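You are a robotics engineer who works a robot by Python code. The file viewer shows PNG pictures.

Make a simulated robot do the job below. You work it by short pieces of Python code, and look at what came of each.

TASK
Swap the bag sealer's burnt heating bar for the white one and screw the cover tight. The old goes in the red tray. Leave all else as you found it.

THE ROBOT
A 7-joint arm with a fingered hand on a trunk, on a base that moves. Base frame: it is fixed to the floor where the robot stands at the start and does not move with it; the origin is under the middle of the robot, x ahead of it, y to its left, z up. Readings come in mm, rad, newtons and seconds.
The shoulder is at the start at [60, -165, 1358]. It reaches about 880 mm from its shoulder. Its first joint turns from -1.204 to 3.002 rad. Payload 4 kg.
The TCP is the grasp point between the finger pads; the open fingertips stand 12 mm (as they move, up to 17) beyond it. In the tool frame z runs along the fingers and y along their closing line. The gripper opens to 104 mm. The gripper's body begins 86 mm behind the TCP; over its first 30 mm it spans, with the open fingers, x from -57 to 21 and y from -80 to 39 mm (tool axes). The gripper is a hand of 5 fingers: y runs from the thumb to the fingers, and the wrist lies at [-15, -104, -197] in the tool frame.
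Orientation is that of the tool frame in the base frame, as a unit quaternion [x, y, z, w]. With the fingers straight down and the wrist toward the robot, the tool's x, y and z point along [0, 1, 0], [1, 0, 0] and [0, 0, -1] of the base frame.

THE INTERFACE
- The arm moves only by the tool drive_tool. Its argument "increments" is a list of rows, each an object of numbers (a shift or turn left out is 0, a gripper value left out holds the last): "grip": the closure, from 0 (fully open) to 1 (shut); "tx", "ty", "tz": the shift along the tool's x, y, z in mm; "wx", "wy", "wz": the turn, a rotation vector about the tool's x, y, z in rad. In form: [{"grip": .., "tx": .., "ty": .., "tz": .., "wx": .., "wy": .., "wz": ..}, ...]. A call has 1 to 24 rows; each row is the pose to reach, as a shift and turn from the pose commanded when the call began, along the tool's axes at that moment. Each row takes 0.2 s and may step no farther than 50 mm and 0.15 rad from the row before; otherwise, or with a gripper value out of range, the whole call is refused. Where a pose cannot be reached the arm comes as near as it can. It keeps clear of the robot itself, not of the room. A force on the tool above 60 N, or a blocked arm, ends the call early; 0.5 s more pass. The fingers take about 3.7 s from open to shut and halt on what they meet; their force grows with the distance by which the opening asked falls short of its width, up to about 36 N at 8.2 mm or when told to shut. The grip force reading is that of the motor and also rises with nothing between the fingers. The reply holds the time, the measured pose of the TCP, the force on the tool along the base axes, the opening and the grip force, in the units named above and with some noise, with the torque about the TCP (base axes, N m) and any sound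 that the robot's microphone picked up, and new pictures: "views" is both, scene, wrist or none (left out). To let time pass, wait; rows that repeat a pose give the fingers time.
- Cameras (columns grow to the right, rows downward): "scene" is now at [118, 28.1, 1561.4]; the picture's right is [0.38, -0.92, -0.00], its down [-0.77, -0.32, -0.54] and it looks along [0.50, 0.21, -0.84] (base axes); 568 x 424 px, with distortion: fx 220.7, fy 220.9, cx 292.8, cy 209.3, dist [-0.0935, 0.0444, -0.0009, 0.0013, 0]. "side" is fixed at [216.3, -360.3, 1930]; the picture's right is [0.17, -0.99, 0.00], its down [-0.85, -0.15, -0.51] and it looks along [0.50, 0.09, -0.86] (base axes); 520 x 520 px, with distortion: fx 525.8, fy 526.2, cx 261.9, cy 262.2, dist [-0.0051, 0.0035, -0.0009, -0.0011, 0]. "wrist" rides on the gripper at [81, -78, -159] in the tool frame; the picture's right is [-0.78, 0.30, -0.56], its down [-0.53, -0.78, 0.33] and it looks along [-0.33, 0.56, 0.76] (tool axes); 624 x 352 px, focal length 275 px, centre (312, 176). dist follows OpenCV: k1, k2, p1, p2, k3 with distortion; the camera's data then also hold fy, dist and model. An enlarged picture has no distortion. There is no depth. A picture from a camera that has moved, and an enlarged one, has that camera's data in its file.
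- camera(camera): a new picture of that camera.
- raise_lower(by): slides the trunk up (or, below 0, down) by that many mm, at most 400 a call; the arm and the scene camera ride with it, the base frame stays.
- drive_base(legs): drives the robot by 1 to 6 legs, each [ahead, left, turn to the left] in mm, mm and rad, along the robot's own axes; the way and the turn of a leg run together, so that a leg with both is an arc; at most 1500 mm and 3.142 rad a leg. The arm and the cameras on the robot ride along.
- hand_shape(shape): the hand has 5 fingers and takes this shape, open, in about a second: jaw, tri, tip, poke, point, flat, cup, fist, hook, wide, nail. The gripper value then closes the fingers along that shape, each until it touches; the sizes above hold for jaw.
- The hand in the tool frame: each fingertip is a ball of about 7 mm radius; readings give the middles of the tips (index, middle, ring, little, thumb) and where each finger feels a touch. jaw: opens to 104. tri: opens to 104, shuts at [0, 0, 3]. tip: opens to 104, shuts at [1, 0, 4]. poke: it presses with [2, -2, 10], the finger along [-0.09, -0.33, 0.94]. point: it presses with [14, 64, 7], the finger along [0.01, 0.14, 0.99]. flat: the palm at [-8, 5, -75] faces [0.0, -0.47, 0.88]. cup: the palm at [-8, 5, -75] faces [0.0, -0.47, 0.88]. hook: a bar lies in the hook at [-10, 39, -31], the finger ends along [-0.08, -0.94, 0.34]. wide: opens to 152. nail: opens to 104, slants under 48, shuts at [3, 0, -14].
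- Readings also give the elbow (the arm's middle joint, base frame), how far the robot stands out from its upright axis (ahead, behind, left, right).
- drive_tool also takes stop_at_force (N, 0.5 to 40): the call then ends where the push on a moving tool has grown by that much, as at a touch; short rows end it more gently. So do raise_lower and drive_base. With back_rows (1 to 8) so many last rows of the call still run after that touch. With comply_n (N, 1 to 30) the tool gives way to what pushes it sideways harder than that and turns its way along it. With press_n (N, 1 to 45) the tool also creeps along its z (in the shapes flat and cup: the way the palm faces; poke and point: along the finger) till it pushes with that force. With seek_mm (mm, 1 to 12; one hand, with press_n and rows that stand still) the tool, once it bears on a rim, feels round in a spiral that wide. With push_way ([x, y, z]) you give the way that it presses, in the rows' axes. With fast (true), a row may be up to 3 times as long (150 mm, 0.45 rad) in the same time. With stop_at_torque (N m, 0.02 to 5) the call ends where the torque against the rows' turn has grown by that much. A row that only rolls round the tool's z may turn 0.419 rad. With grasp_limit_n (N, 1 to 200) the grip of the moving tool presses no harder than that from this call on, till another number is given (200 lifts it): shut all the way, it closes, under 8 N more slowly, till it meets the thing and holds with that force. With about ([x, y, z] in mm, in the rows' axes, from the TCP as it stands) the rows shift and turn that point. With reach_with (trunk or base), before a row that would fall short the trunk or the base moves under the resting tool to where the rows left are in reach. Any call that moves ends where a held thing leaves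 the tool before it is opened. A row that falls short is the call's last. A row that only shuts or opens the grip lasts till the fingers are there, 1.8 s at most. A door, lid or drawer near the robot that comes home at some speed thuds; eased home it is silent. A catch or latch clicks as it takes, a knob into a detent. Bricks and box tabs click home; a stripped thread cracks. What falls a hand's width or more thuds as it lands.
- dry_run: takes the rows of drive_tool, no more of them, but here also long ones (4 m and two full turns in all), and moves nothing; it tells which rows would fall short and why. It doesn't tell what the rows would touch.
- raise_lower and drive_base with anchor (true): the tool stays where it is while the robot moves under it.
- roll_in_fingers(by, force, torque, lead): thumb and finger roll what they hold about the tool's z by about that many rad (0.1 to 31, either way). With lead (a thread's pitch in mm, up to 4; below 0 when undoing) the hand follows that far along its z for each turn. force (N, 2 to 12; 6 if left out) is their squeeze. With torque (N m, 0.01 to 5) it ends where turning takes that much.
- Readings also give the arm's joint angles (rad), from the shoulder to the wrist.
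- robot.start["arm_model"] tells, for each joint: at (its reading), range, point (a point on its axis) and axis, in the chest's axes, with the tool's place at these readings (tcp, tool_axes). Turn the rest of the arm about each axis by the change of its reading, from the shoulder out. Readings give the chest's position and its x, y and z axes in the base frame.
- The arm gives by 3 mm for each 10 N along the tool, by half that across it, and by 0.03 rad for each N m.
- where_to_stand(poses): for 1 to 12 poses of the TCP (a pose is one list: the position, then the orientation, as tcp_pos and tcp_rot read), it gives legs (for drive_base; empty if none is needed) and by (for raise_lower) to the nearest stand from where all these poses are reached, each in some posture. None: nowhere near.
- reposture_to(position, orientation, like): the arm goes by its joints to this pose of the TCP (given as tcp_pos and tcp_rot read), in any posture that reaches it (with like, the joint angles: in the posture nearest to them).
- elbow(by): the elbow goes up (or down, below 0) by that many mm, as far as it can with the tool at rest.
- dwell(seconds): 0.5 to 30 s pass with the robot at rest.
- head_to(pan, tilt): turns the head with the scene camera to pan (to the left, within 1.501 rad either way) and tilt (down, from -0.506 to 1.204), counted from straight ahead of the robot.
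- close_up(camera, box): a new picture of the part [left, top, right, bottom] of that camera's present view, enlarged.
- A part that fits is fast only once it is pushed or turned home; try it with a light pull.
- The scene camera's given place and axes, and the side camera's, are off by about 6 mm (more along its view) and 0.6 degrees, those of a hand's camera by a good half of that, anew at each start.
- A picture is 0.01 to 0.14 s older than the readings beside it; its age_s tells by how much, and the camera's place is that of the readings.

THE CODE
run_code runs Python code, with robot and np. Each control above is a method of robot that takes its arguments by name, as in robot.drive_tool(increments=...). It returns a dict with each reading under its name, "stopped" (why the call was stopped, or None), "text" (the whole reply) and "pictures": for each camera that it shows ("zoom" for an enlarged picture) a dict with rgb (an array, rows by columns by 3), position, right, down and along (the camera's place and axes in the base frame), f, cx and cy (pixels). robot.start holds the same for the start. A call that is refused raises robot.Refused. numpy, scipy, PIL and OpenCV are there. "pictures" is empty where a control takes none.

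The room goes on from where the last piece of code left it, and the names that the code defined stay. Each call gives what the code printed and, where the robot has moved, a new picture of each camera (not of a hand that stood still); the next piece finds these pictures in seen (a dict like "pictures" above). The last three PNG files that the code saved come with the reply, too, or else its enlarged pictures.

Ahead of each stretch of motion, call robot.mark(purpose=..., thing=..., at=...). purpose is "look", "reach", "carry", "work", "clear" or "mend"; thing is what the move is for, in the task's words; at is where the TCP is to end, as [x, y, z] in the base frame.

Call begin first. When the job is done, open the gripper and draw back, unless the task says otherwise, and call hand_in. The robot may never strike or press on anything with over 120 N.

Request:
begin()

```text
The code runs in /workdir/runs/start0.
time: 0.0
tcp_pos: [228.3, 214.8, 951.0]
tcp_rot: [0.707, 0.707, 0.0, 0.001]
wrist_force: [-0.4, -0.1, -0.5]
wrist_torque: [0.02, -0.01, 0.0]
grip_width: 103.6
grip_force: 0.1
shape: jaw
fingertips: [[5.0, 58.1, 2.9], [-10.4, 58.5, 4.0], [-28.2, 59.2, -0.4], [-43.5, 56.4, -19.1], [0.2, -59.2, 1.4]]
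joint angles: [-0.075, -0.18, -1.333, 1.866, 2.386, 1.763, -2.066]
elbow: [40.5, -86.0, 1025.9]
trunk travel left (down, up): [-853.0, 57.0]
robot x, y, heading: [0.7, 3.0, 0.001]
stands out: [303.0, 240.0, 250.0, 240.0]
chest position: [0.9, 1.1, 1359.2]
chest axes: [[1.0, 0.0, -0.0003], [0.0, 1.0, 0.0], [0.0003, 0.0, 1.0]]
head pan, tilt: [0.394, 0.997]
at 0 s; pictures: scene, wrist, side
```

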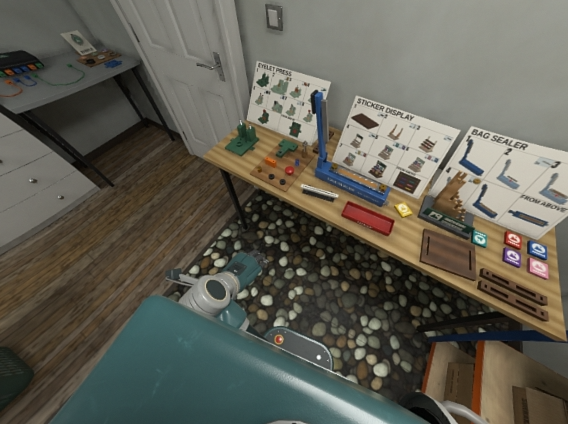

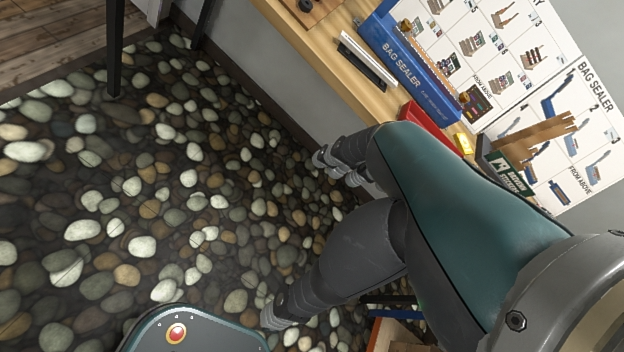

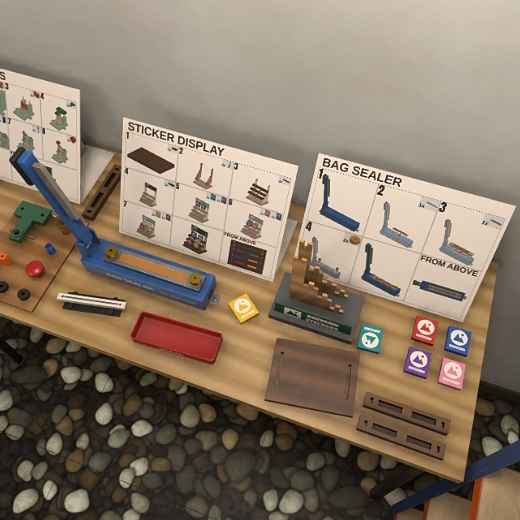

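```python
from PIL import Image
import cv2
print(robot.start.keys())
print(robot.start['arm_model'])
def save(p,name):
    Image.fromarray(p['rgb']).save(name)
def zoom(cam,box,name):
    r=robot.close_up(camera=cam,box=box)
    p=r['pictures']['zoom']
    save(p,name)
    return p
z1=zoom('side',[295,145,520,325],'a.png')
z2=zoom('side',[40,200,240,380],'b.png')
z3=zoom('scene',[290,140,410,240],'c.png')
print({k:(v if k!='rgb' else v.shape) for k,v in z1.items()})
```

```text
dict_keys(['stopped', 'text', 'time', 'tcp_pos', 'tcp_rot', 'wrist_force', 'wrist_torque', 'grip_width', 'grip_force', 'shape', 'fingertips', 'joint angles', 'elbow', 'trunk travel left (down, up)', 'robot x, y, heading', 'stands out', 'chest position', 'chest axes', 'head pan, tilt', 'pictures', 'arm_model'])
{'at': [-0.07522, -0.17907, -1.33361, 1.86646, 2.38569, 1.76348, -2.06717], 'range': [[-1.15192, 2.96706], [-0.40143, 2.56563], [-2.56563, 2.56563], [0.03491, 2.51327], [-2.86234, 2.86234], [-2.00713, 2.00713], [-3.00197, 3.00197]], 'point': [[59.5, -95.0, -0.1], [59.5, -165.0, -0.1], [52.0, -146.8, -100.2], [39.5, -85.3, -330.6], [65.9, 12.1, -304.0], [122.1, 199.9, -209.5], [155.2, 199.9, -253.4]], 'axis': [[0.0, -1.0, 0.0], [-0.9972, 0.0, 0.0748], [-0.0736, 0.1781, -0.9813], [0.9661, -0.2312, -0.1144], [0.258, 0.863, 0.4343], [-0.7019, 0.4763, -0.5296], [0.6022, -0.0002, -0.7983]], 'slides': [False, False, False, False, False, False, False], 'tcp': [226.6, 214.8, -406.7], 'tool_axes': [[0.0002, 1.0, -0.0002], [1.0, -0.0002, 0.0005], [0.0005, -0.0002, -1.0]]}
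{'position': array([ 216.3, -360.3, 1930. ]), 'right': array([ 0.1696, -0.9855,  0.    ]), 'down': array([-0.8505, -0.1463, -0.5052]), 'along': array([ 0.4979,  0.0857, -0.863 ]), 'f': 1211.2, 'cx': -76.4, 'cy': 322.3, 'age_s': 0.029, 'rgb': (520, 520, 3)}
at 0 s; pictures: a.png, b.png, c.png
```

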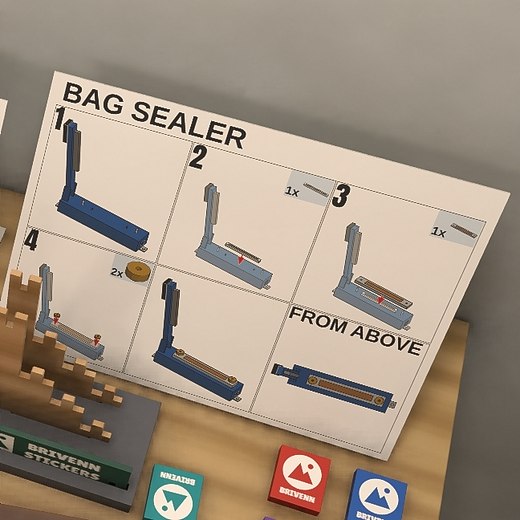

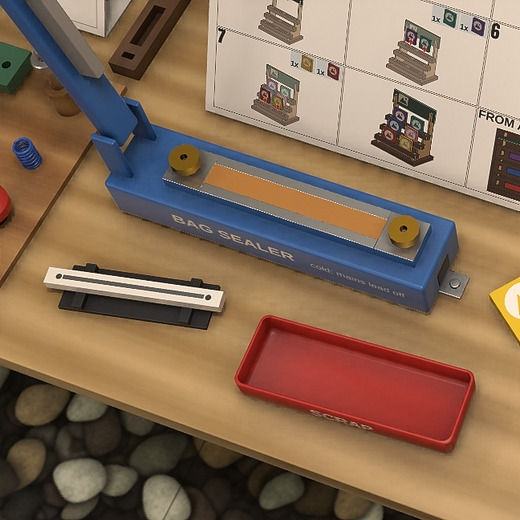

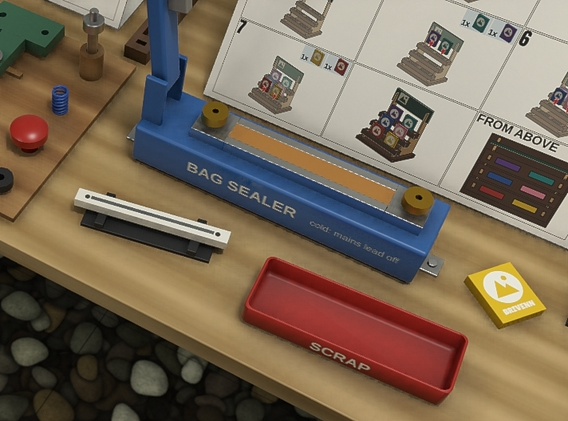

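```python
z=zoom('side',[310,185,400,275],'a.png')
z=zoom('side',[415,200,505,290],'b.png')
z=zoom('side',[355,240,475,320],'c.png')
```

```text
at 0 s; pictures: a.png, b.png, c.png
```

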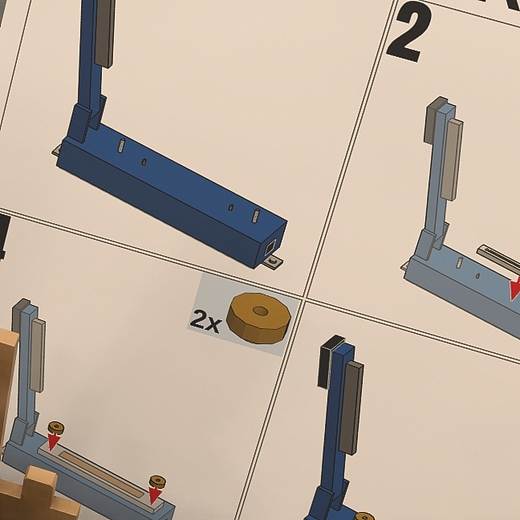

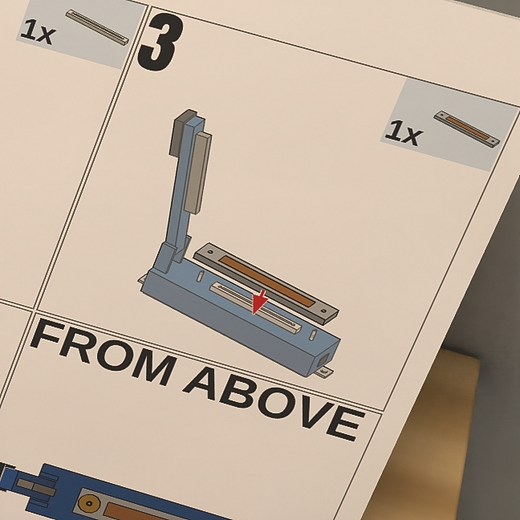

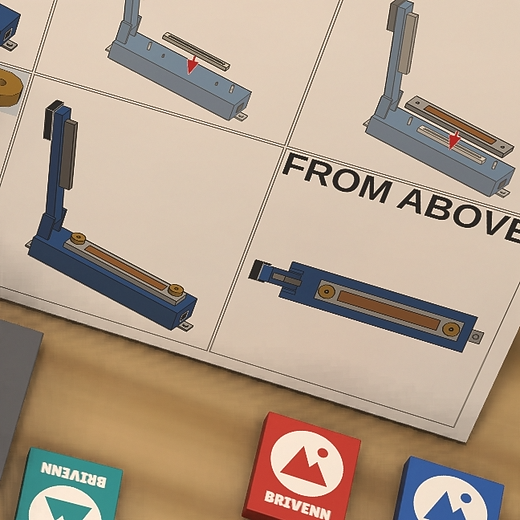

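```python
S1=zoom('side',[70,215,157,302],'a.png')
S2=zoom('side',[150,240,237,327],'b.png')
S3=zoom('side',[48,260,135,347],'c.png')
for p in (S1,S2,S3): print({k:(v if k!='rgb' else v.shape) for k,v in p.items()})
```

```text
{'position': array([ 216.3, -360.3, 1930. ]), 'right': array([ 0.1696, -0.9855,  0.    ]), 'down': array([-0.8505, -0.1463, -0.5052]), 'along': array([ 0.4979,  0.0857, -0.863 ]), 'f': 3142.2, 'cx': 1146.4, 'cy': 281.7, 'age_s': 0.029, 'rgb': (520, 520, 3)}
{'position': array([ 216.3, -360.3, 1930. ]), 'right': array([ 0.1696, -0.9855,  0.    ]), 'down': array([-0.8505, -0.1463, -0.5052]), 'along': array([ 0.4979,  0.0857, -0.863 ]), 'f': 3145.1, 'cx': 668.9, 'cy': 132.5, 'age_s': 0.029, 'rgb': (520, 520, 3)}
{'position': array([ 216.3, -360.3, 1930. ]), 'right': array([ 0.1696, -0.9855,  0.    ]), 'down': array([-0.8505, -0.1463, -0.5052]), 'along': array([ 0.4979,  0.0857, -0.863 ]), 'f': 3142.2, 'cx': 1278.1, 'cy': 13.0, 'age_s': 0.029, 'rgb': (520, 520, 3)}
at 0 s; pictures: a.png, b.png, c.png
```

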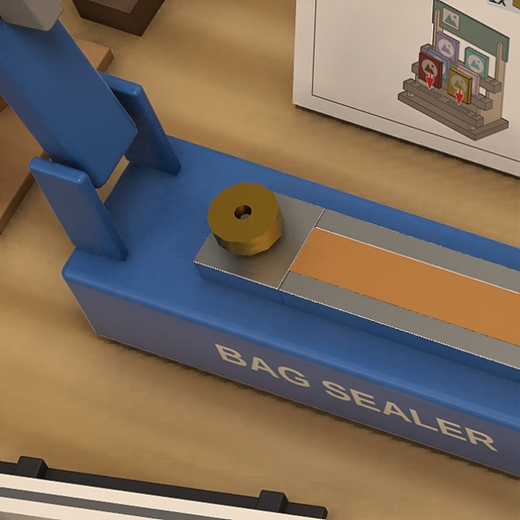

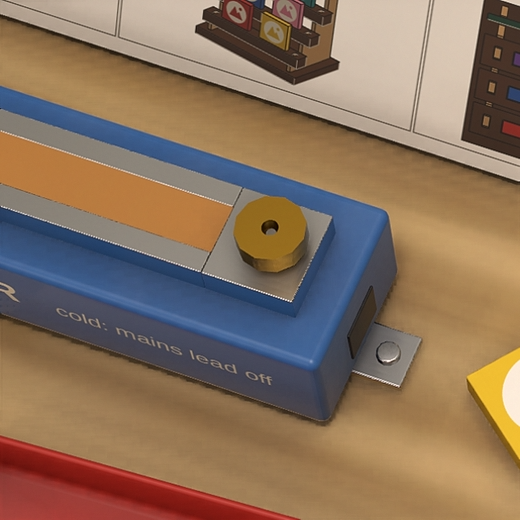

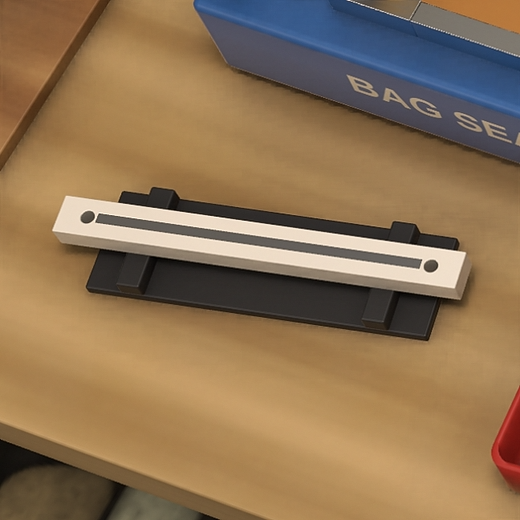

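```python
C1=zoom('scene',[296,140,391,211],'a.png')
C2=zoom('scene',[325,170,420,241],'b.png')
C3=zoom('scene',[270,85,400,182],'c.png')
for p in (C1,C2,C3): print({k:(v if k!='rgb' else v.shape) for k,v in p.items()})
```

```text
{'position': array([ 118. ,   28.1, 1561.4]), 'right': array([ 3.848e-01, -9.230e-01, -2.000e-04]), 'down': array([-0.7749, -0.323 , -0.5433]), 'along': array([ 0.5014,  0.2092, -0.8395]), 'f': 1282.5, 'cx': -17.2, 'cy': 411.1, 'age_s': 0.027, 'rgb': (421, 568, 3)}
{'position': array([ 118. ,   28.1, 1561.4]), 'right': array([ 3.848e-01, -9.230e-01, -2.000e-04]), 'down': array([-0.7749, -0.323 , -0.5433]), 'along': array([ 0.5014,  0.2092, -0.8395]), 'f': 1273.5, 'cx': -186.3, 'cy': 232.7, 'age_s': 0.027, 'rgb': (421, 568, 3)}
{'position': array([ 118. ,   28.1, 1561.4]), 'right': array([ 3.848e-01, -9.230e-01, -2.000e-04]), 'down': array([-0.7749, -0.323 , -0.5433]), 'along': array([ 0.5014,  0.2092, -0.8395]), 'f': 915.4, 'cx': 102.2, 'cy': 534.5, 'age_s': 0.027, 'rgb': (421, 568, 3)}
at 0 s; pictures: a.png, b.png, c.png
```

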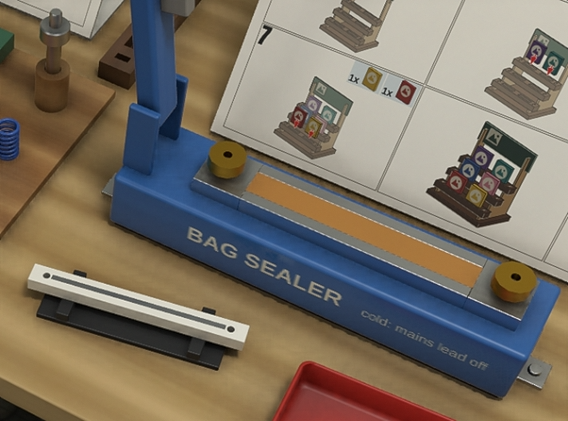

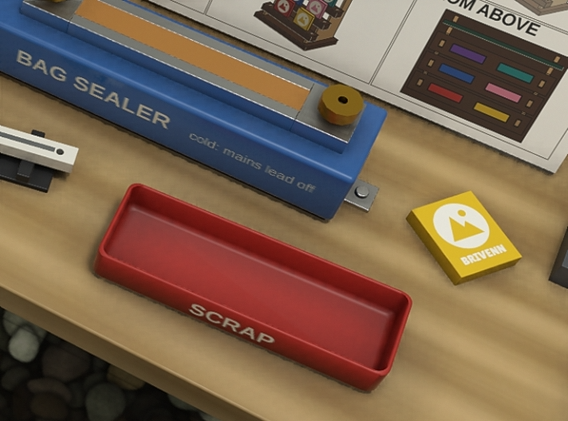

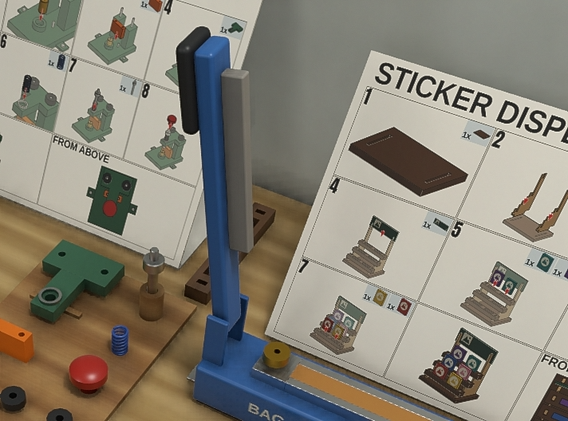

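```python
from scipy.spatial.transform import Rotation as Rot
np.set_printoptions(precision=1,suppress=True,linewidth=160)
def ray(p,uv):
    d=np.array(p['along'])+np.array(p['right'])*(uv[0]-p['cx'])/p['f']+np.array(p['down'])*(uv[1]-p['cy'])/p['f']
    return np.array(p['position'],float),d/np.linalg.norm(d)
def tri(*obs):
    A=np.zeros((3,3));b=np.zeros(3);rs=[]
    for p,uv in obs:
        o,d=ray(p,uv);M=np.eye(3)-np.outer(d,d);A+=M;b+=M@o;rs.append((o,M))
    X=np.linalg.solve(A,b)
    return X,np.array([np.linalg.norm(M@(X-o)) for o,M in rs])
def onz(p,uv,z):
    o,d=ray(p,uv);return o+d*(z-o[2])/d[2]
def proj(p,X):
    v=np.array(X,float)-p['position'];z=v@p['along']
    return np.array([p['cx']+p['f']*(v@p['right'])/z,p['cy']+p['f']*(v@p['down'])/z])
for n,o in dict(nutL=[(S1,(243,212)),(C1,(227,155))],nutR=[(S2,(270,227)),(C1,(515,277))],
  holeL=[(S3,(87.5,217)),(C1,(47,275))],holeR=[(S3,(431,266.5)),(C1,(230.5,329))],
  screw=[(S2,(388,352)),(C1,(535,368))],
  covFL=[(S1,(194,261)),(C1,(192,177))],covFR=[(S2,(292,302)),(C1,(521,320))],covBR=[(S2,(333,216)),(C1,(540,281))],
  tabFR=[(S2,(400,387)),(C1,(545,389))],
  baseFR=[(S2,(326,421)),(C1,(505,399))],
  topFR=[(S2,(315,366)),(C1,(524,360))],
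  standFL=[(S3,(86,290)),(C1,(37,315))],standFR=[(S3,(429,340)),(C1,(219,369))],
  trayFL=[(z2,(237,383)),(C2,(99,253))],trayBL=[(z2,(268,316)),(C2,(133,184))],trayBR=[(z2,(473,374)),(C2,(410,297))],trayFR=[(z2,(451,446)),(C2,(382,375))],
  cardBL=[(S1,(294,105)),(C1,(211,130))],
  ).items():
    print(n,*tri(*o))
S4=zoom('side',[0,100,180,280],'a.png')
```

```text
nutL [811.9 116.1 857.5] [8.2 8.2]
nutR [ 773.  -102.3  860.6] [9. 9.]
holeL [699.5 214.5 798.6] [7.3 7.3]
holeR [702.7  71.5 799. ] [8.1 8.1]
screw [ 765.  -144.9  783.2] [9.5 9.5]
covFL [795.2 135.6 841.8] [8.7 8.7]
covFR [ 749.4 -115.3  846.5] [9. 9.]
covBR [ 789.9 -122.   845.8] [9.3 9.3]
tabFR [ 749.3 -154.   784. ] [8.5 8.5]
baseFR [ 728.6 -128.4  785.2] [8.2 8.2]
topFR [ 732.7 -126.8  827.2] [8.6 8.6]
standFL [676.5 213.2 777.8] [6.9 6.9]
standFR [680.2  70.1 778. ] [8.1 8.1]
trayFL [626.9  20.5 799.5] [8.3 8.3]
trayBL [696.1  13.4 796.1] [8.7 8.7]
trayBR [ 669.4 -184.9  805.2] [8.9 8.9]
trayFR [ 604.1 -178.7  800.1] [10.2 10.2]
cardBL [913.2 146.9 777.9] [9. 9.]
at 0 s; pictures: a.png
```

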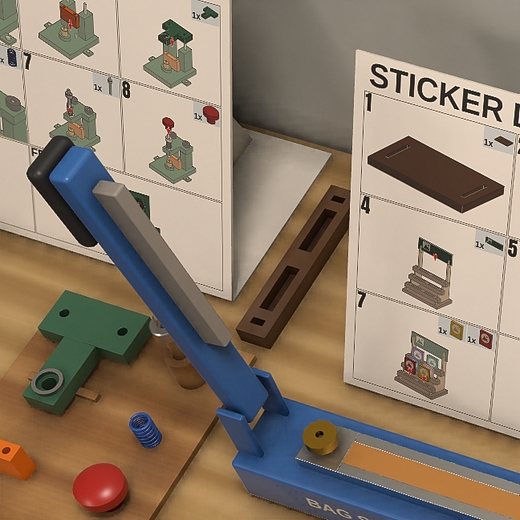

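```python
for n,o in dict(leverTop=[(S4,(72,165)),(C3,(211,45))],padTop=[(S4,(110,190)),(C3,(235,74))],padBot=[(S4,(218,343)),(C3,(243,251))],
  cardTL=[(S4,(356,50)),(C3,(372,51))],cardBL=[(S4,(344,383)),(C3,(265,334))],cheek=[(S4,(232,413)),(C3,(215,321))],
  ).items():
    print(n,*tri(*o))
W1=zoom('wrist',[320,0,500,140],'a.png')
print({k:(v if k!='rgb' else v.shape) for k,v in W1.items()})
S5=zoom('side',[100,100,400,400],'b.png')
C4=zoom('scene',[320,85,520,285],'c.png')
print(robot.start['pictures']['wrist'].keys(), robot.start['pictures']['scene'].keys())
```

```text
leverTop [ 828.2  223.1 1149. ] [9. 9.]
padTop [ 823.7  199.7 1132.8] [8.4 8.4]
padBot [814.7 169.1 970.7] [7.2 7.2]
cardTL [1066.3  121.7 1042.7] [8.9 8.9]
cardBL [912.6 146.8 778.2] [9.1 9.1]
cheek [807.2 184.3 879.6] [8.5 8.5]
{'position': array([ 149.1,  296.2, 1108.7]), 'right': array([ 0.3, -0.8,  0.6]), 'down': array([-0.8, -0.5, -0.3]), 'along': array([ 0.6, -0.3, -0.8]), 'f': 692.0, 'cx': 65.6, 'cy': 442.5, 'age_s': 0.022, 'rgb': (352, 624, 3)}
dict_keys(['position', 'right', 'down', 'along', 'f', 'cx', 'cy', 'age_s', 'rgb']) dict_keys(['position', 'right', 'down', 'along', 'f', 'cx', 'cy', 'fy', 'dist', 'model', 'age_s', 'rgb'])
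at 0 s; pictures: a.png, b.png, c.png
```

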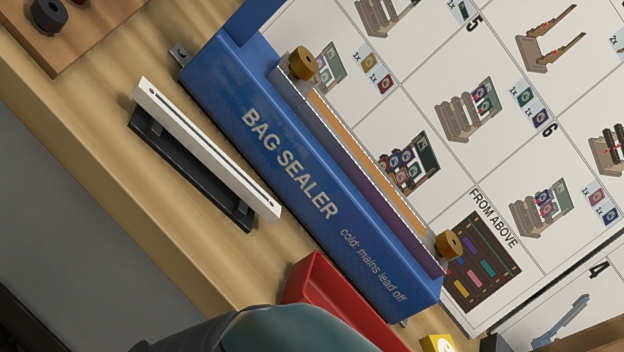

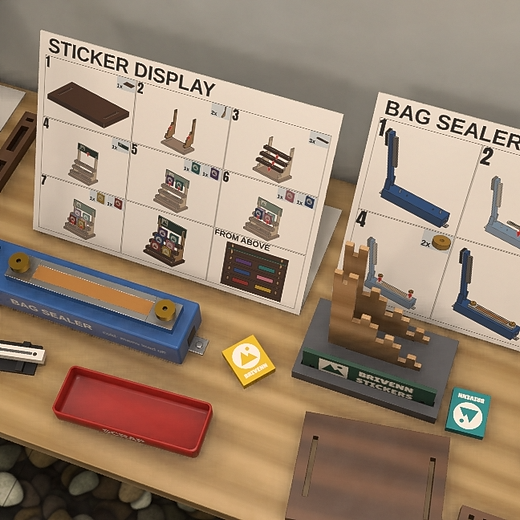

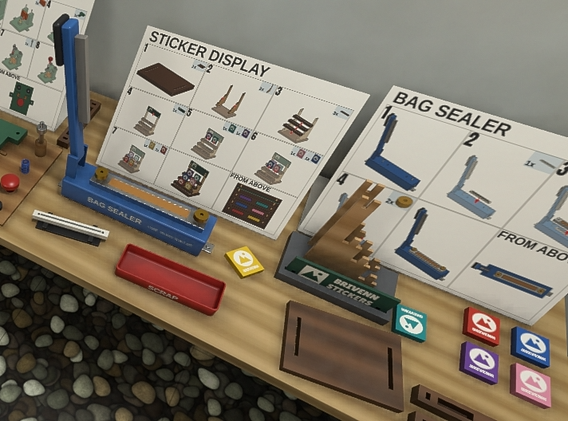

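```python
from scipy.optimize import least_squares
OBS=[]  # (cam, pic, name, uv, sigma)
def add(cam,p,sig=1.0,**k):
    for n,uv in k.items(): OBS.append((cam,p,n,np.array(uv,float),sig))
add('side',S1,nutL=(243,212),covFL=(194,261),cardBL=(294,105))
add('side',S2,nutR=(270,227),screw=(388,352),covFR=(292,302),covBR=(333,216),tabFR=(400,387))
add('side',S3,holeL=(87.5,217),holeR=(431,266.5),standFL=(86,290),standFR=(429,340))
add('side',S4,cardTL=(356,50))
add('side',S5,cardTR=(344,113),cardBR=(300,314),card2TL=(380,93))
add('scene',C1,nutL=(227,155),nutR=(515,277),holeL=(47,275),holeR=(230.5,329),screw=(535,368),covFL=(192,177),covFR=(521,320),covBR=(540,281),tabFR=(545,389),standFL=(37,315),standFR=(219,369),cardBL=(211,130))
add('scene',C3,cardTL=(372,51))
add('scene',C4,cardTR=(370,95),cardBR=(277,240),card2TL=(394,86))
add('wrist',W1,sig=1.5,nutL=(305,59),nutR=(452,241),holeL=(149,90),holeR=(272,205),cardBR=(474,339))
def corr(p,e):
    Rm=np.array([p['right'],p['down'],p['along']]).T
    U,_,Vt=np.linalg.svd(Rm);Rm=U@Vt
    R2=Rm@Rot.from_rotvec(e[3:]).as_matrix()
    q=dict(p);q['position']=np.array(p['position'])+Rm@e[:3];q['right'],q['down'],q['along']=R2.T
    return q
CAMS=['side','scene','wrist']
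PRI={'side':np.array([4,4,8,.007,.007,.007]),'scene':np.array([4,4,8,.007,.007,.007]),'wrist':np.array([2,2,4,.004,.004,.004])}
def ba():
    names=sorted({o[2] for o in OBS if sum(q[2]==o[2] for q in OBS)>1})
    X0=[tri(*[(o[1],o[3]) for o in OBS if o[2]==n])[0] for n in names]
    def f(x):
        E={c:x[6*i:6*i+6]*PRI[c] for i,c in enumerate(CAMS)}
        P=dict(zip(names,x[18:].reshape(-1,3)))
        r=[x[:18]];cache={}
        for c,p,n,uv,s in OBS:
            if n in P:
                if id(p) not in cache: cache[id(p)]=corr(p,E[c])
                r.append((proj(cache[id(p)],P[n])-uv)/s)
        return np.concatenate(r)
    s=least_squares(f,np.r_[np.zeros(18),np.ravel(X0)],loss='soft_l1',f_scale=2)
    x=s.x
    return {c:x[6*i:6*i+6]*PRI[c] for i,c in enumerate(CAMS)},dict(zip(names,x[18:].reshape(-1,3))),s
E,P,s=ba()
print(s.x[:18]);print(s.fun[18:])
for n in P: print(n,P[n])
zt=P['standFL'][2]-2
sp=corr(robot.start['pictures']['side'],E['side'])
for uv in [(0,315),(200,388),(463,482)]: print('edge',onz(sp,uv,zt))
```

```text
[-0.6 -0.7  0.1  0.7 -0.9 -0.4  0.5  0.5 -0.7  0.1  0.4  1.2 -0.1  0.1  0.1 -0.1  0.1 -0. ]
[ 0.1  0.1 -0.3 -0.4 -0.  -0.  -0.  -0.2 -0.2 -0.3 -0.1 -0.1 -0.1 -0.2  0.3  0.6  0.1  0.  -0.2  0.1  0.3  0.4 -0.1 -0.2  0.3  0.3  0.1  0.1  0.3  0.3 -0.2
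 -0.2  0.  -0.2 -0.2  0.3 -0.4 -0.3  0.7  0.1  0.2  0.6  0.4  0.9  0.1  0.3  0.1  0.3 -0.4 -1.4 -0.4 -1.   0.2  0.5  0.   0.1 -0.3 -0.5 -0.1 -0.2 -0.3 -0.4
  0.2  0.4 -0.1 -0.1  0.3  0.5  0.2  0.4 -0.6 -0.7  0.1 -0.1]
card2TL [1017.5 -339.6 1061.4]
cardBL [899.1 142.4 801.6]
cardBR [ 825.7 -273.5  802.4]
cardTL [1049.   116.6 1061.4]
cardTR [ 977.8 -299.7 1059.9]
covBR [ 779.  -121.1  865. ]
covFL [784.3 131.7 862.3]
covFR [ 739.4 -114.4  865.5]
holeL [690.8 210.  820. ]
holeR [693.   68.8 821. ]
nutL [800.6 112.6 878.1]
nutR [ 762.8 -101.7  879. ]
screw [ 754.5 -143.4  803.5]
standFL [667.9 208.6 800.5]
standFR [671.4  68.  799.1]
tabFR [ 739.2 -152.   804.7]
edge [627.2 349.3 798.5]
edge [ 538.2 -158.1  798.5]
edge [ 443.1 -721.9  798.5]
at 0 s; pictures: none, as the robot has not moved
```

```python
TH=np.radians(-10.0)
U=np.array([np.cos(TH),np.sin(TH),0]);V=np.array([-np.sin(TH),np.cos(TH),0]);Z=np.array([0,0,1.])
def B(u,v,z): return U*u+V*v+Z*z
def uvz(X): return np.array([X@U,X@V,X[2]])
def ortho(p,z,ur,vr,s=2,grid=50):
    us=np.arange(ur[1],ur[0],-1/s);vs=np.arange(vr[1],vr[0],-1/s)
    X=us[:,None,None]*U+vs[None,:,None]*V+Z*z-p['position']
    d=X@p['along'];mx=p['cx']+p['f']*(X@p['right'])/d;my=p['cy']+p['f']*(X@p['down'])/d
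    im=cv2.remap(p['rgb'],mx.astype('f4'),my.astype('f4'),cv2.INTER_CUBIC).copy()
    if grid:
        for u in range(int(np.ceil(ur[0]/grid))*grid,int(ur[1]),grid):
            y=int((ur[1]-u)*s);cv2.line(im,(0,y),(im.shape[1],y),(0,255,255),1);cv2.putText(im,str(u),(2,y-2),0,.4,(255,255,255),1)
        for v in range(int(np.ceil(vr[0]/grid))*grid,int(vr[1]),grid):
            x=int((vr[1]-v)*s);cv2.line(im,(x,0),(x,im.shape[0]),(0,255,255),1);cv2.putText(im,str(v),(x+2,12),0,.4,(0,0,0),1)
    return im
S6=zoom('side',[0,160,320,480],'b.png')
Image.fromarray(ortho(corr(S6,E['side']),800,(520,900),(-260,460),1.6)).save('a.png')
for n in P: print(n,uvz(P[n]))
```

```text
card2TL [1061.  -157.7 1061.4]
cardBL [860.7 296.4 801.6]
cardBR [ 860.6 -125.9  802.4]
cardTL [1012.8  297.  1061.4]
cardTR [1015.  -125.3 1059.9]
covBR [788.2  16.  865. ]
covFL [749.5 265.9 862.3]
covFR [748.   15.7 865.5]
holeL [643.8 326.7 820. ]
holeR [670.5 188.1 821. ]
nutL [768.9 249.9 878.1]
nutR [768.9  32.3 879. ]
screw [767.9 -10.2 803.5]
standFL [621.5 321.4 800.5]
standFR [649.4 183.6 799.1]
tabFR [754.4 -21.3 804.7]
at 0 s; pictures: b.png, a.png
```

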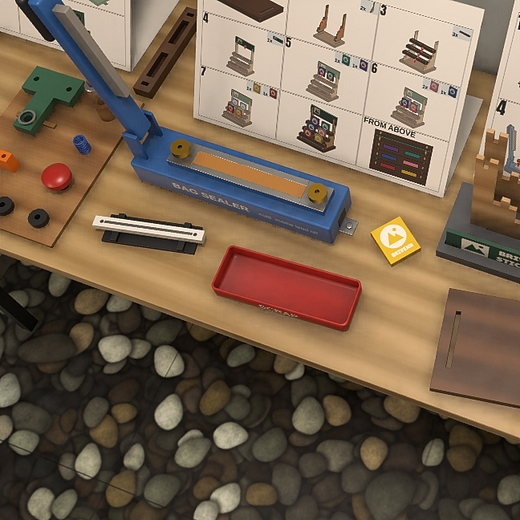

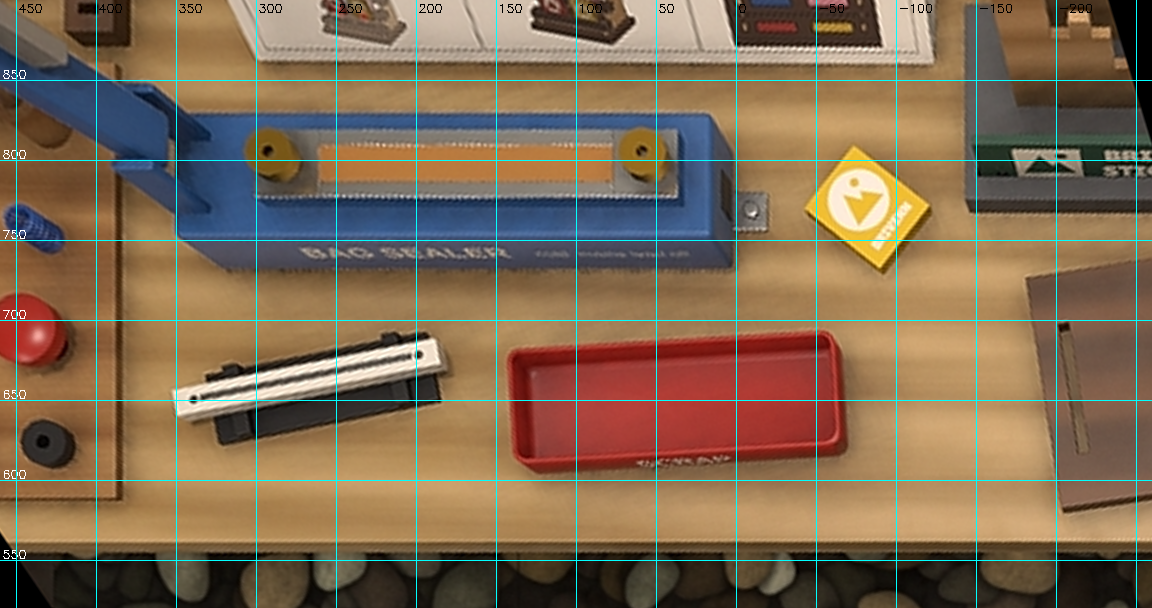

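```python
def Rdown(yaw):
    c,s=np.cos(yaw),np.sin(yaw)
    return np.array([[-s,c,0],[c,s,0],[0,0,-1.]]).T
R0=Rdown(TH);q0=Rot.from_matrix(R0).as_quat()
keys=[(769,250,875),(769,32,875),(769,141,950),(582,250,808),(657,257,820),(645,32,812),(660,-120,810)]
r=robot.where_to_stand(poses=[list(B(*k))+list(q0) for k in keys]);print(r['text'])
AM=robot.start['arm_model']
def fk(q):
    Rm=np.eye(3);t=np.zeros(3);pts=[]
    for i in range(7):
        a=np.array(AM['axis'][i]);p=np.array(AM['point'][i]);pts.append(Rm@p+t)
        Ri=Rot.from_rotvec(a/np.linalg.norm(a)*(q[i]-AM['at'][i])).as_matrix()
        t=t+Rm@(p-Ri@p);Rm=Rm@Ri
    return Rm@np.array(AM['tcp'])+t,Rm@np.array(AM['tool_axes']).T,pts
lo,hi=np.array(AM['range']).T
def ik(X,Rm,q):
    def f(x):
        p,R_,_=fk(x);return np.r_[p-X,300*Rot.from_matrix(R_@Rm.T).as_rotvec(),1.0*(x-q)]
    s=least_squares(f,q,bounds=(lo,hi));return s.x,np.linalg.norm(s.fun[:6])
np.set_printoptions(precision=2,suppress=True,linewidth=160)
for base in [(270,215),(270,100),(220,150)]:
    print(base);ch=np.array([*base,1359.])
    for k in keys:
        q,e=ik(B(*k)-ch,R0,np.array(AM['at']));print(k,q,round(e,2),uvz(fk(q)[2][3]+ch).round())
```

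```text
legs: [[225.0, 150.0, 0.0]]
by: 0.0
(270, 215)
(769, 250, 875) [ 0.09 -0.13 -0.07  1.69  2.86  1.15 -2.9 ] 0.03 [ 356.  161. 1025.]
(769, 32, 875) [ 0.02 -0.    0.18  1.73  2.86  1.09 -3.  ] 83.11 [ 342.  108. 1019.]
(769, 141, 950) [ 0.09 -0.08  0.05  1.93  2.86  1.37 -3.  ] 42.94 [ 363.  141. 1023.]
(582, 250, 808) [-0.08  0.51 -0.88  1.93  2.79  1.22 -1.9 ] 0.01 [ 331.  -46. 1055.]
(657, 257, 820) [-0.07  0.3  -0.58  1.82  2.86  1.15 -2.25] 0.02 [ 325.   16. 1031.]
(645, 32, 812) [ 1.28  1.01 -2.57  1.86  2.86  0.86 -0.75] 4.35 [ 539. -141. 1288.]
(660, -120, 810) [ 0.19  1.37 -1.2   1.6   2.86  0.33 -1.23] 0.02 [ 396. -213. 1274.]
(270, 100)
(769, 250, 875) [ 0.26  0.04 -0.61  1.55  2.86  1.29 -2.32] 0.01 [ 439.   10. 1035.]
(769, 32, 875) [-0.02 -0.11  0.08  1.81  2.86  1.14 -3.  ] 36.53 [ 344.   31. 1020.]
(769, 141, 950) [ 0.1  -0.12 -0.14  1.91  2.86  1.4  -2.89] 0.02 [ 380.   44. 1025.]
(582, 250, 808) [-0.01  0.21 -0.99  1.76  2.64  1.34 -1.9 ] 0.0 [ 352.  -60. 1023.]
(657, 257, 820) [ 0.12  0.16 -0.89  1.66  2.76  1.31 -2.01] 0.0 [ 394.  -37. 1025.]
(645, 32, 812) [-0.26  0.61 -0.55  1.94  2.86  0.99 -2.04] 18.47 [ 313. -201. 1080.]
(660, -120, 810) [ 0.93  1.23 -2.09  1.83  2.86  0.72 -1.03] 0.11 [ 487. -300. 1274.]
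(220, 150)
(769, 250, 875) [ 0.29 -0.05 -0.34  1.44  2.86  1.18 -2.58] 0.02 [ 388.   77. 1039.]
(769, 32, 875) [ 0.14 -0.06  0.14  1.62  2.86  1.1  -3.  ] 53.96 [ 343.   62. 1026.]
(769, 141, 950) [ 0.23 -0.15  0.02  1.76  2.86  1.34 -3.  ] 13.79 [ 364.   99. 1036.]
(582, 250, 808) [ 0.05  0.29 -0.88  1.75  2.78  1.26 -1.97] 0.0 [ 320.  -43. 1030.]
(657, 257, 820) [ 0.16  0.2  -0.75  1.62  2.86  1.21 -2.13] 0.01 [ 353.   -9. 1030.]
(645, 32, 812) [ 1.28  0.83 -2.57  1.8   2.86  0.9  -0.63] 34.97 [ 539. -168. 1275.]
(660, -120, 810) [ 1.21  1.16 -2.36  1.64  2.86  0.54 -0.88] 0.07 [ 462. -245. 1293.]
at 0 s; pictures: scene, wrist, side
```

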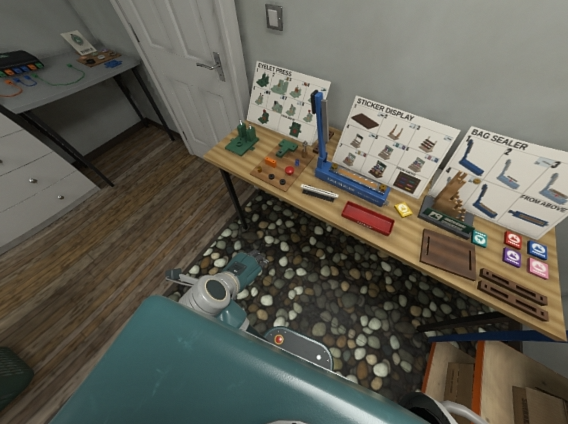

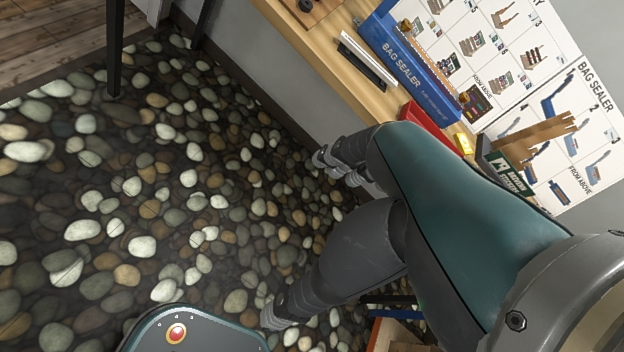

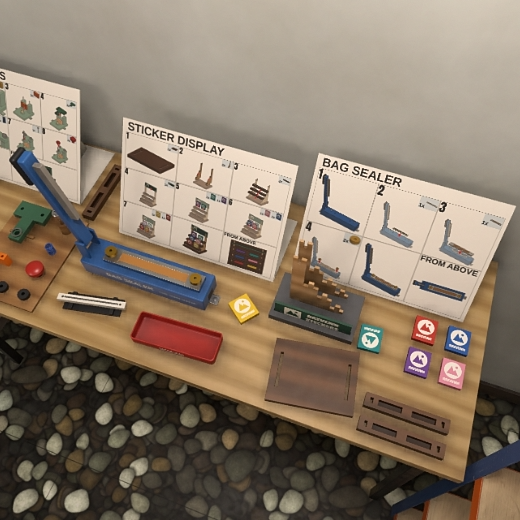

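```python
qn=np.array([0.1,0.4,-0.3,1.7,-0.3,-1.1,0.5])
for base,qq in [((260,150),qn),((260,220),qn),((280,-120),np.array(AM['at']))]:
    print(base);ch=np.array([*base,1359.])
    for k in keys:
        q,e=ik(B(*k)-ch,R0,qq);print(k,q,round(e,2),uvz(fk(q)[2][3]+ch).round())
ch=np.array([260,180,1359.])
q1,e=ik(B(690,60,980)-ch,R0,qn);print(q1,e)
for t in np.linspace(0,1,11):
    p,R_,pts=fk(np.array(AM['at'])*(1-t)+q1*t);print(p+[0,0,1359],R_[:,2],pts[5]+[0,0,1359])
```

```text
(260, 150)
(769, 250, 875) [ 0.2   0.02 -0.41  1.59 -0.27 -1.23  0.63] 0.0 [ 401.   58. 1029.]
(769, 32, 875) [ 0.02  0.46 -0.16  1.76  0.19 -1.1   0.46] 0.0 [ 367. -101. 1053.]
(769, 141, 950) [ 0.17  0.25 -0.27  1.9  -0.01 -1.42  0.5 ] 0.0 [ 404.  -23. 1036.]
(582, 250, 808) [-0.28  0.06 -0.57  1.83 -0.57 -1.1   0.85] 0.0 [ 242.   19. 1028.]
(657, 257, 820) [-0.09  0.02 -0.51  1.72 -0.45 -1.14  0.76] 0.0 [ 304.   40. 1019.]
(645, 32, 812) [-0.35  0.47 -0.18  1.9   0.   -0.9   0.63] 0.0 [ 258. -122. 1066.]
(660, -120, 810) [-0.46  0.8  -0.03  1.73  0.4  -0.6   0.54] 0.01 [ 273. -214. 1137.]
(260, 220)
(769, 250, 875) [ 0.17  0.15 -0.34  1.65 -0.13 -1.21  0.56] 0.0 [ 388.   78. 1030.]
(769, 32, 875) [-0.    0.58 -0.08  1.69  0.36 -1.01  0.37] 0.01 [ 356.  -69. 1074.]
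(769, 141, 950) [ 0.14  0.39 -0.17  1.9   0.16 -1.36  0.45] 0.0 [ 388.   -4. 1049.]
(582, 250, 808) [-0.33  0.18 -0.44  1.91 -0.42 -1.04  0.78] 0.0 [ 223.   42. 1035.]
(657, 257, 820) [-0.13  0.16 -0.41  1.8  -0.31 -1.1   0.69] 0.0 [ 288.   61. 1022.]
(645, 32, 812) [-0.39  0.61 -0.09  1.84  0.19 -0.79  0.58] 0.01 [ 252.  -96. 1092.]
(660, -120, 810) [-0.44  1.06 -0.18  1.57  0.55 -0.38  0.66] 0.01 [ 303. -190. 1197.]
(280, -120)
(769, 250, 875) [ 0.51 -0.4  -0.88  0.93  2.71  1.28 -1.94] 0.01 [ 518.  -49. 1098.]
(769, 32, 875) [ 0.21  0.13 -0.74  1.7   2.86  1.37 -2.2 ] 0.01 [ 473. -236. 1030.]
(769, 141, 950) [ 0.37 -0.15 -0.8   1.57  2.77  1.56 -2.21] 0.0 [ 504. -135. 1052.]
(582, 250, 808) [ 0.13 -0.38 -1.13  1.09  2.46  1.36 -1.7 ] 0.01 [ 407.  -74. 1053.]
(657, 257, 820) [ 0.29 -0.4  -1.04  0.99  2.56  1.3  -1.77] 0.01 [ 453.  -59. 1068.]
(645, 32, 812) [ 0.01  0.21 -0.96  1.76  2.67  1.34 -1.92] 0.0 [ 407. -274. 1023.]
(660, -120, 810) [-0.1   0.62 -0.83  1.96  2.85  1.16 -1.88] 0.01 [ 402. -408. 1075.]
[-0.13  0.51 -0.03  2.22  0.24 -1.42  0.48] 0.004951664599285747
[226.6 214.8 952.3] [ 0. -0. -1.] [ 122.1  199.9 1149.5]
[325.98 202.69 984.77] [ 0.34  0.22 -0.91] [ 159.95  168.34 1130.67]
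[ 400.6   176.83 1039.4 ] [ 0.63  0.36 -0.69] [ 194.96  131.17 1114.62]
[ 440.88  152.91 1097.61] [ 0.77  0.48 -0.42] [ 226.53   89.18 1102.51]
[ 451.65  139.48 1137.84] [ 0.75  0.61 -0.24] [ 254.19   43.4  1095.29]
[ 446.98  131.94 1144.63] [ 0.64  0.73 -0.23] [ 277.57   -4.95 1093.72]
[ 441.34  114.92 1115.89] [ 0.51  0.77 -0.39] [ 296.4   -54.52 1098.26]
[ 442.06   71.33 1064.22] [ 0.38  0.68 -0.63] [ 310.52 -103.91 1109.12]
[ 446.78   -7.68 1011.42] [ 0.26  0.47 -0.84] [ 319.87 -151.71 1126.21]
[ 446.25 -117.33  979.05] [ 0.13  0.22 -0.97] [ 324.5  -196.58 1149.13]
[ 429.94 -240.73  980.  ] [ 0. -0. -1.] [ 324.52 -237.3  1177.24]
at 0 s; pictures: none, as the robot has not moved
```

```python
def st(r,keys=('time','tcp_pos','tcp_rot','wrist_force','wrist_torque','grip_width','grip_force','stopped')):
    global last
    last=r
    print(' | '.join(f"{k}={r.get(k)}" for k in keys),'| uvz',uvz(np.array(r['tcp_pos'])))
robot.mark(purpose='reach',thing='right cover nut',at=[430,-241,980])
r=robot.reposture_to(position=[430,-241,980],orientation=list(q0),like=list(q1))
print(r['text'])
```

```text
time: 5.2
tcp_pos: [430.1, -242.3, 979.9]
tcp_rot: [0.766, 0.643, 0.001, 0.0]
wrist_force: [-0.1, -0.4, 0.9]
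wrist_torque: [-0.02, -0.02, 0.01]
grip_width: 103.7
grip_force: 0.1
shape: jaw
fingertips: [[5.0, 58.1, 2.9], [-10.4, 58.5, 4.0], [-28.2, 59.2, -0.4], [-43.5, 56.4, -19.1], [0.2, -59.2, 1.4]]
joint angles: [-0.136, 0.496, -0.026, 2.232, 0.229, -1.428, 0.475]
elbow: [40.5, -326.5, 1060.9]
trunk travel left (down, up): [-853.0, 57.0]
robot x, y, heading: [0.7, 3.0, 0.001]
stands out: [504.0, 240.0, 240.0, 401.0]
chest position: [1.5, -3.8, 1357.9]
chest axes: [[1.0, 0.0, -0.001], [0.0, 1.0, 0.0026], [0.001, -0.0026, 1.0]]
head pan, tilt: [0.394, 0.997]
at 5 s; pictures: scene, wrist, side
```

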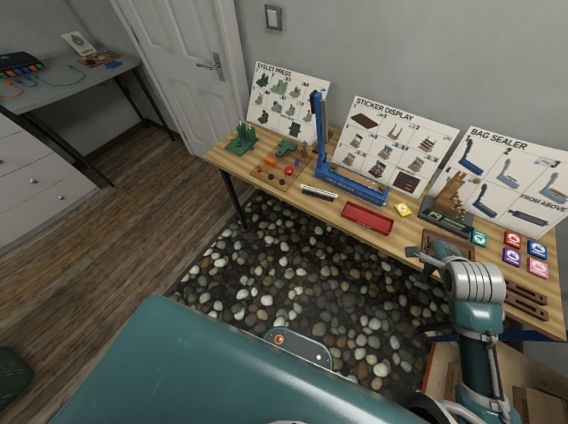

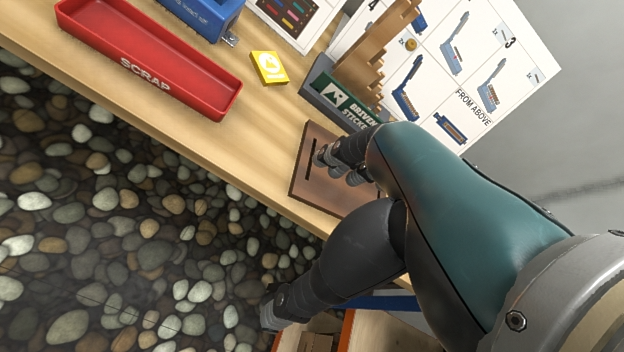

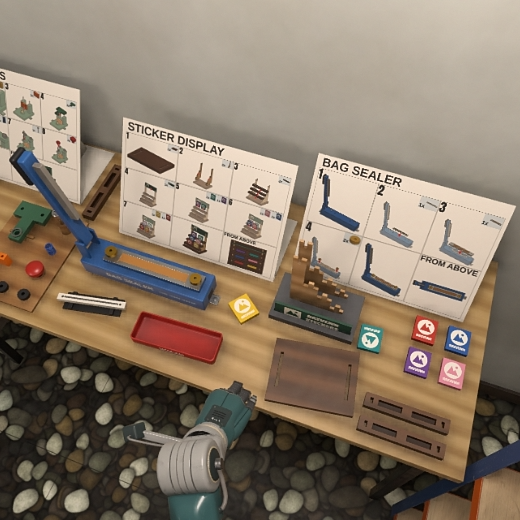

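```python
def pose(r=None):
    r=r or last
    return np.array(r['tcp_pos'],float),Rot.from_quat(r['tcp_rot']).as_matrix()
last=r
Sa=zoom('side',[100,360,260,520],'a.png')
Ca=zoom('scene',[390,220,510,310],'b.png')
W2=zoom('wrist',[170,0,330,90],'c.png')
p,R_=pose()
for t in ([81,-78,-159],[-15,-104,-197],[5,58,3]):
    print(proj(corr(Sa,E['side']),p+R_@t),proj(corr(Ca,E['scene']),p+R_@t))
```

```text
[138.46 224.5 ] [116.71 147.91]
[298.86 343.4 ] [396.07 289.88]
[424.17 107.61] [175.22 131.66]
at 5 s; pictures: a.png, b.png, c.png
```

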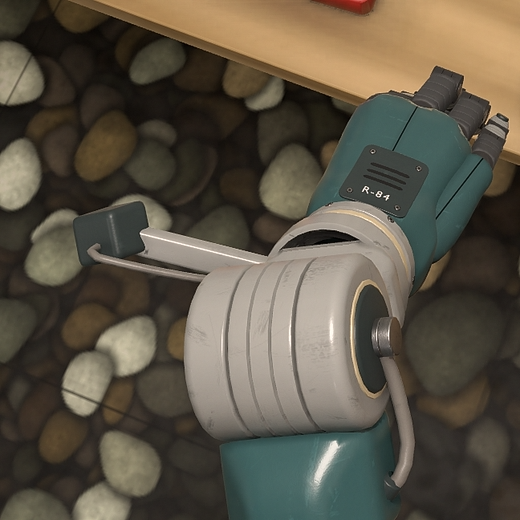

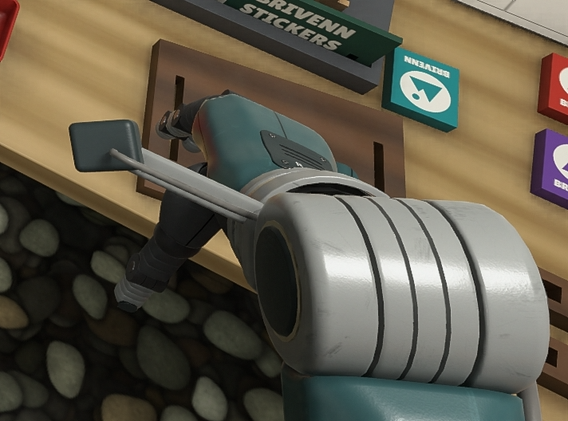

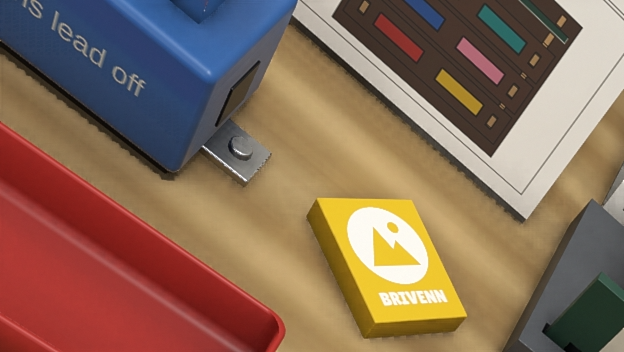

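```python
add('wrist',W2,sig=1.5,screw=(241,147),tabFR=(246,183),cardBR=(526,221))
robot.mark(purpose='reach',thing='right cover nut',at=[690,-61,980])
r=robot.drive_base(legs=[[260,180,0]]);print(r['text'])
r=robot.hand_shape(shape='tip');print(r['text']);last=r
```

```text
time: 7.9
tcp_pos: [684.6, -51.3, 979.4]
tcp_rot: [0.765, 0.644, 0.0, 0.0]
wrist_force: [-0.9, 0.1, 0.0]
wrist_torque: [-0.02, 0.0, -0.04]
grip_width: 103.7
grip_force: 0.1
shape: jaw
fingertips: [[5.0, 58.1, 2.9], [-10.4, 58.5, 4.0], [-28.2, 59.2, -0.4], [-43.5, 56.4, -19.1], [0.2, -59.2, 1.4]]
joint angles: [-0.133, 0.496, -0.028, 2.231, 0.23, -1.433, 0.475]
elbow: [294.6, -139.8, 1058.7]
trunk travel left (down, up): [-854.0, 56.0]
robot x, y, heading: [250.9, 187.6, 0.003]
stands out: [505.0, 240.0, 240.0, 400.0]
chest position: [256.2, 185.1, 1359.2]
chest axes: [[1.0, 0.003, -0.0013], [-0.003, 1.0, 0.0024], [0.0013, -0.0024, 1.0]]
head pan, tilt: [0.394, 0.997]
time: 8.8
tcp_pos: [684.3, -51.6, 979.5]
tcp_rot: [0.765, 0.644, 0.0, 0.0]
wrist_force: [0.6, -1.2, -0.7]
wrist_torque: [0.02, 0.0, 0.0]
grip_width: 97.8
grip_force: 0.1
shape: tip
fingertips: [[-0.7, 57.7, 2.3], [-9.2, -3.9, -43.0], [-25.4, -7.2, -52.2], [-36.2, -8.6, -57.2], [0.2, -59.2, 1.4]]
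joint angles: [-0.133, 0.496, -0.028, 2.231, 0.23, -1.431, 0.475]
elbow: [294.6, -139.8, 1058.7]
trunk travel left (down, up): [-854.0, 56.0]
robot x, y, heading: [251.2, 187.7, 0.003]
stands out: [497.0, 240.0, 240.0, 401.0]
chest position: [256.0, 184.9, 1359.2]
chest axes: [[1.0, 0.0029, -0.001], [-0.0029, 1.0, 0.0026], [0.001, -0.0026, 1.0]]
head pan, tilt: [0.394, 0.997]
at 9 s; pictures: scene, wrist, side
```

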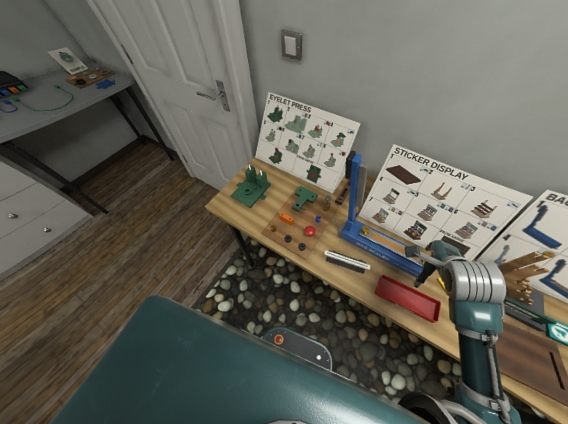

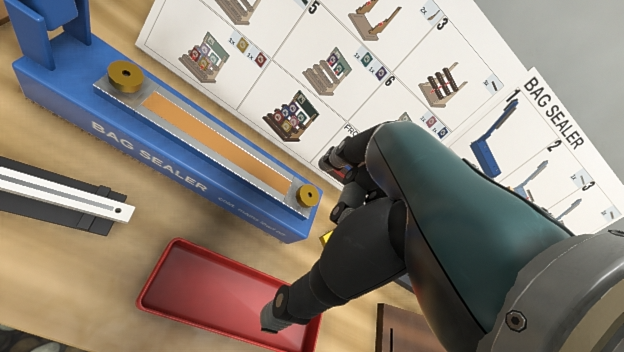

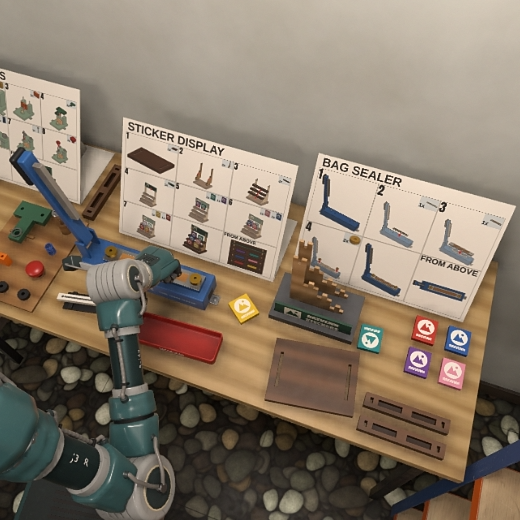

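```python
def zat(cam,X,w,name,full=None):
    # enlarged picture of width w (px of the full view) round the point X
    p=full or robot.camera(camera=cam)['pictures'][cam]
    H,W=p['rgb'].shape[:2]
    c=proj(corr(p,E[cam]),X)
    if 'dist' in p and cam=='scene':
        n=(c-[p['cx'],p['cy']])/p['f'];r2=n@n;k=p['dist'];c=n*(1+k[0]*r2+k[1]*r2*r2)*p['f']+[p['cx'],p['cy']]
    h=w*H/W
    l=float(np.clip(c[0]-w/2,0,W-w));t=float(np.clip(c[1]-h/2,0,H-h))
    r=robot.close_up(camera=cam,box=[round(l),round(t),round(l+w),round(t+h)])
    q=r['pictures']['zoom']
    if name: save(q,name)
    return q
W3=zat('wrist',P['nutR'],110,'a.png');W4=zat('wrist',P['nutL'],130,'b.png');W5=zat('wrist',P['holeR'],130,'c.png')
for w,ns in ((W3,['nutR','covFR','covBR']),(W4,['nutL','covFL','cardBL']),(W5,['holeR','standFR'])):
    print(w['position'],w['along'],w['f'],[(n,proj(corr(w,E['wrist']),P[n])) for n in ns])
print(robot.camera(camera='wrist')['text'])
```

```text
[ 619.7   41.3 1137.6] [ 0.49 -0.43 -0.76] 1561.2 [('nutR', array([311.25, 176.02])), ('covFR', array([306.98, 314.02])), ('covBR', array([359.92, 162.39]))]
[ 619.7   41.3 1137.6] [ 0.49 -0.43 -0.76] 1321.0 [('nutL', array([310.9 , 175.15])), ('covFL', array([153.73, 228.13])), ('cardBL', array([358.52,  42.58]))]
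[ 619.7   41.3 1137.6] [ 0.49 -0.43 -0.76] 1321.0 [('holeR', array([313.1 , 177.01])), ('standFR', array([261.85, 299.94]))]
taken
at 12 s; pictures: a.png, b.png, c.png
```

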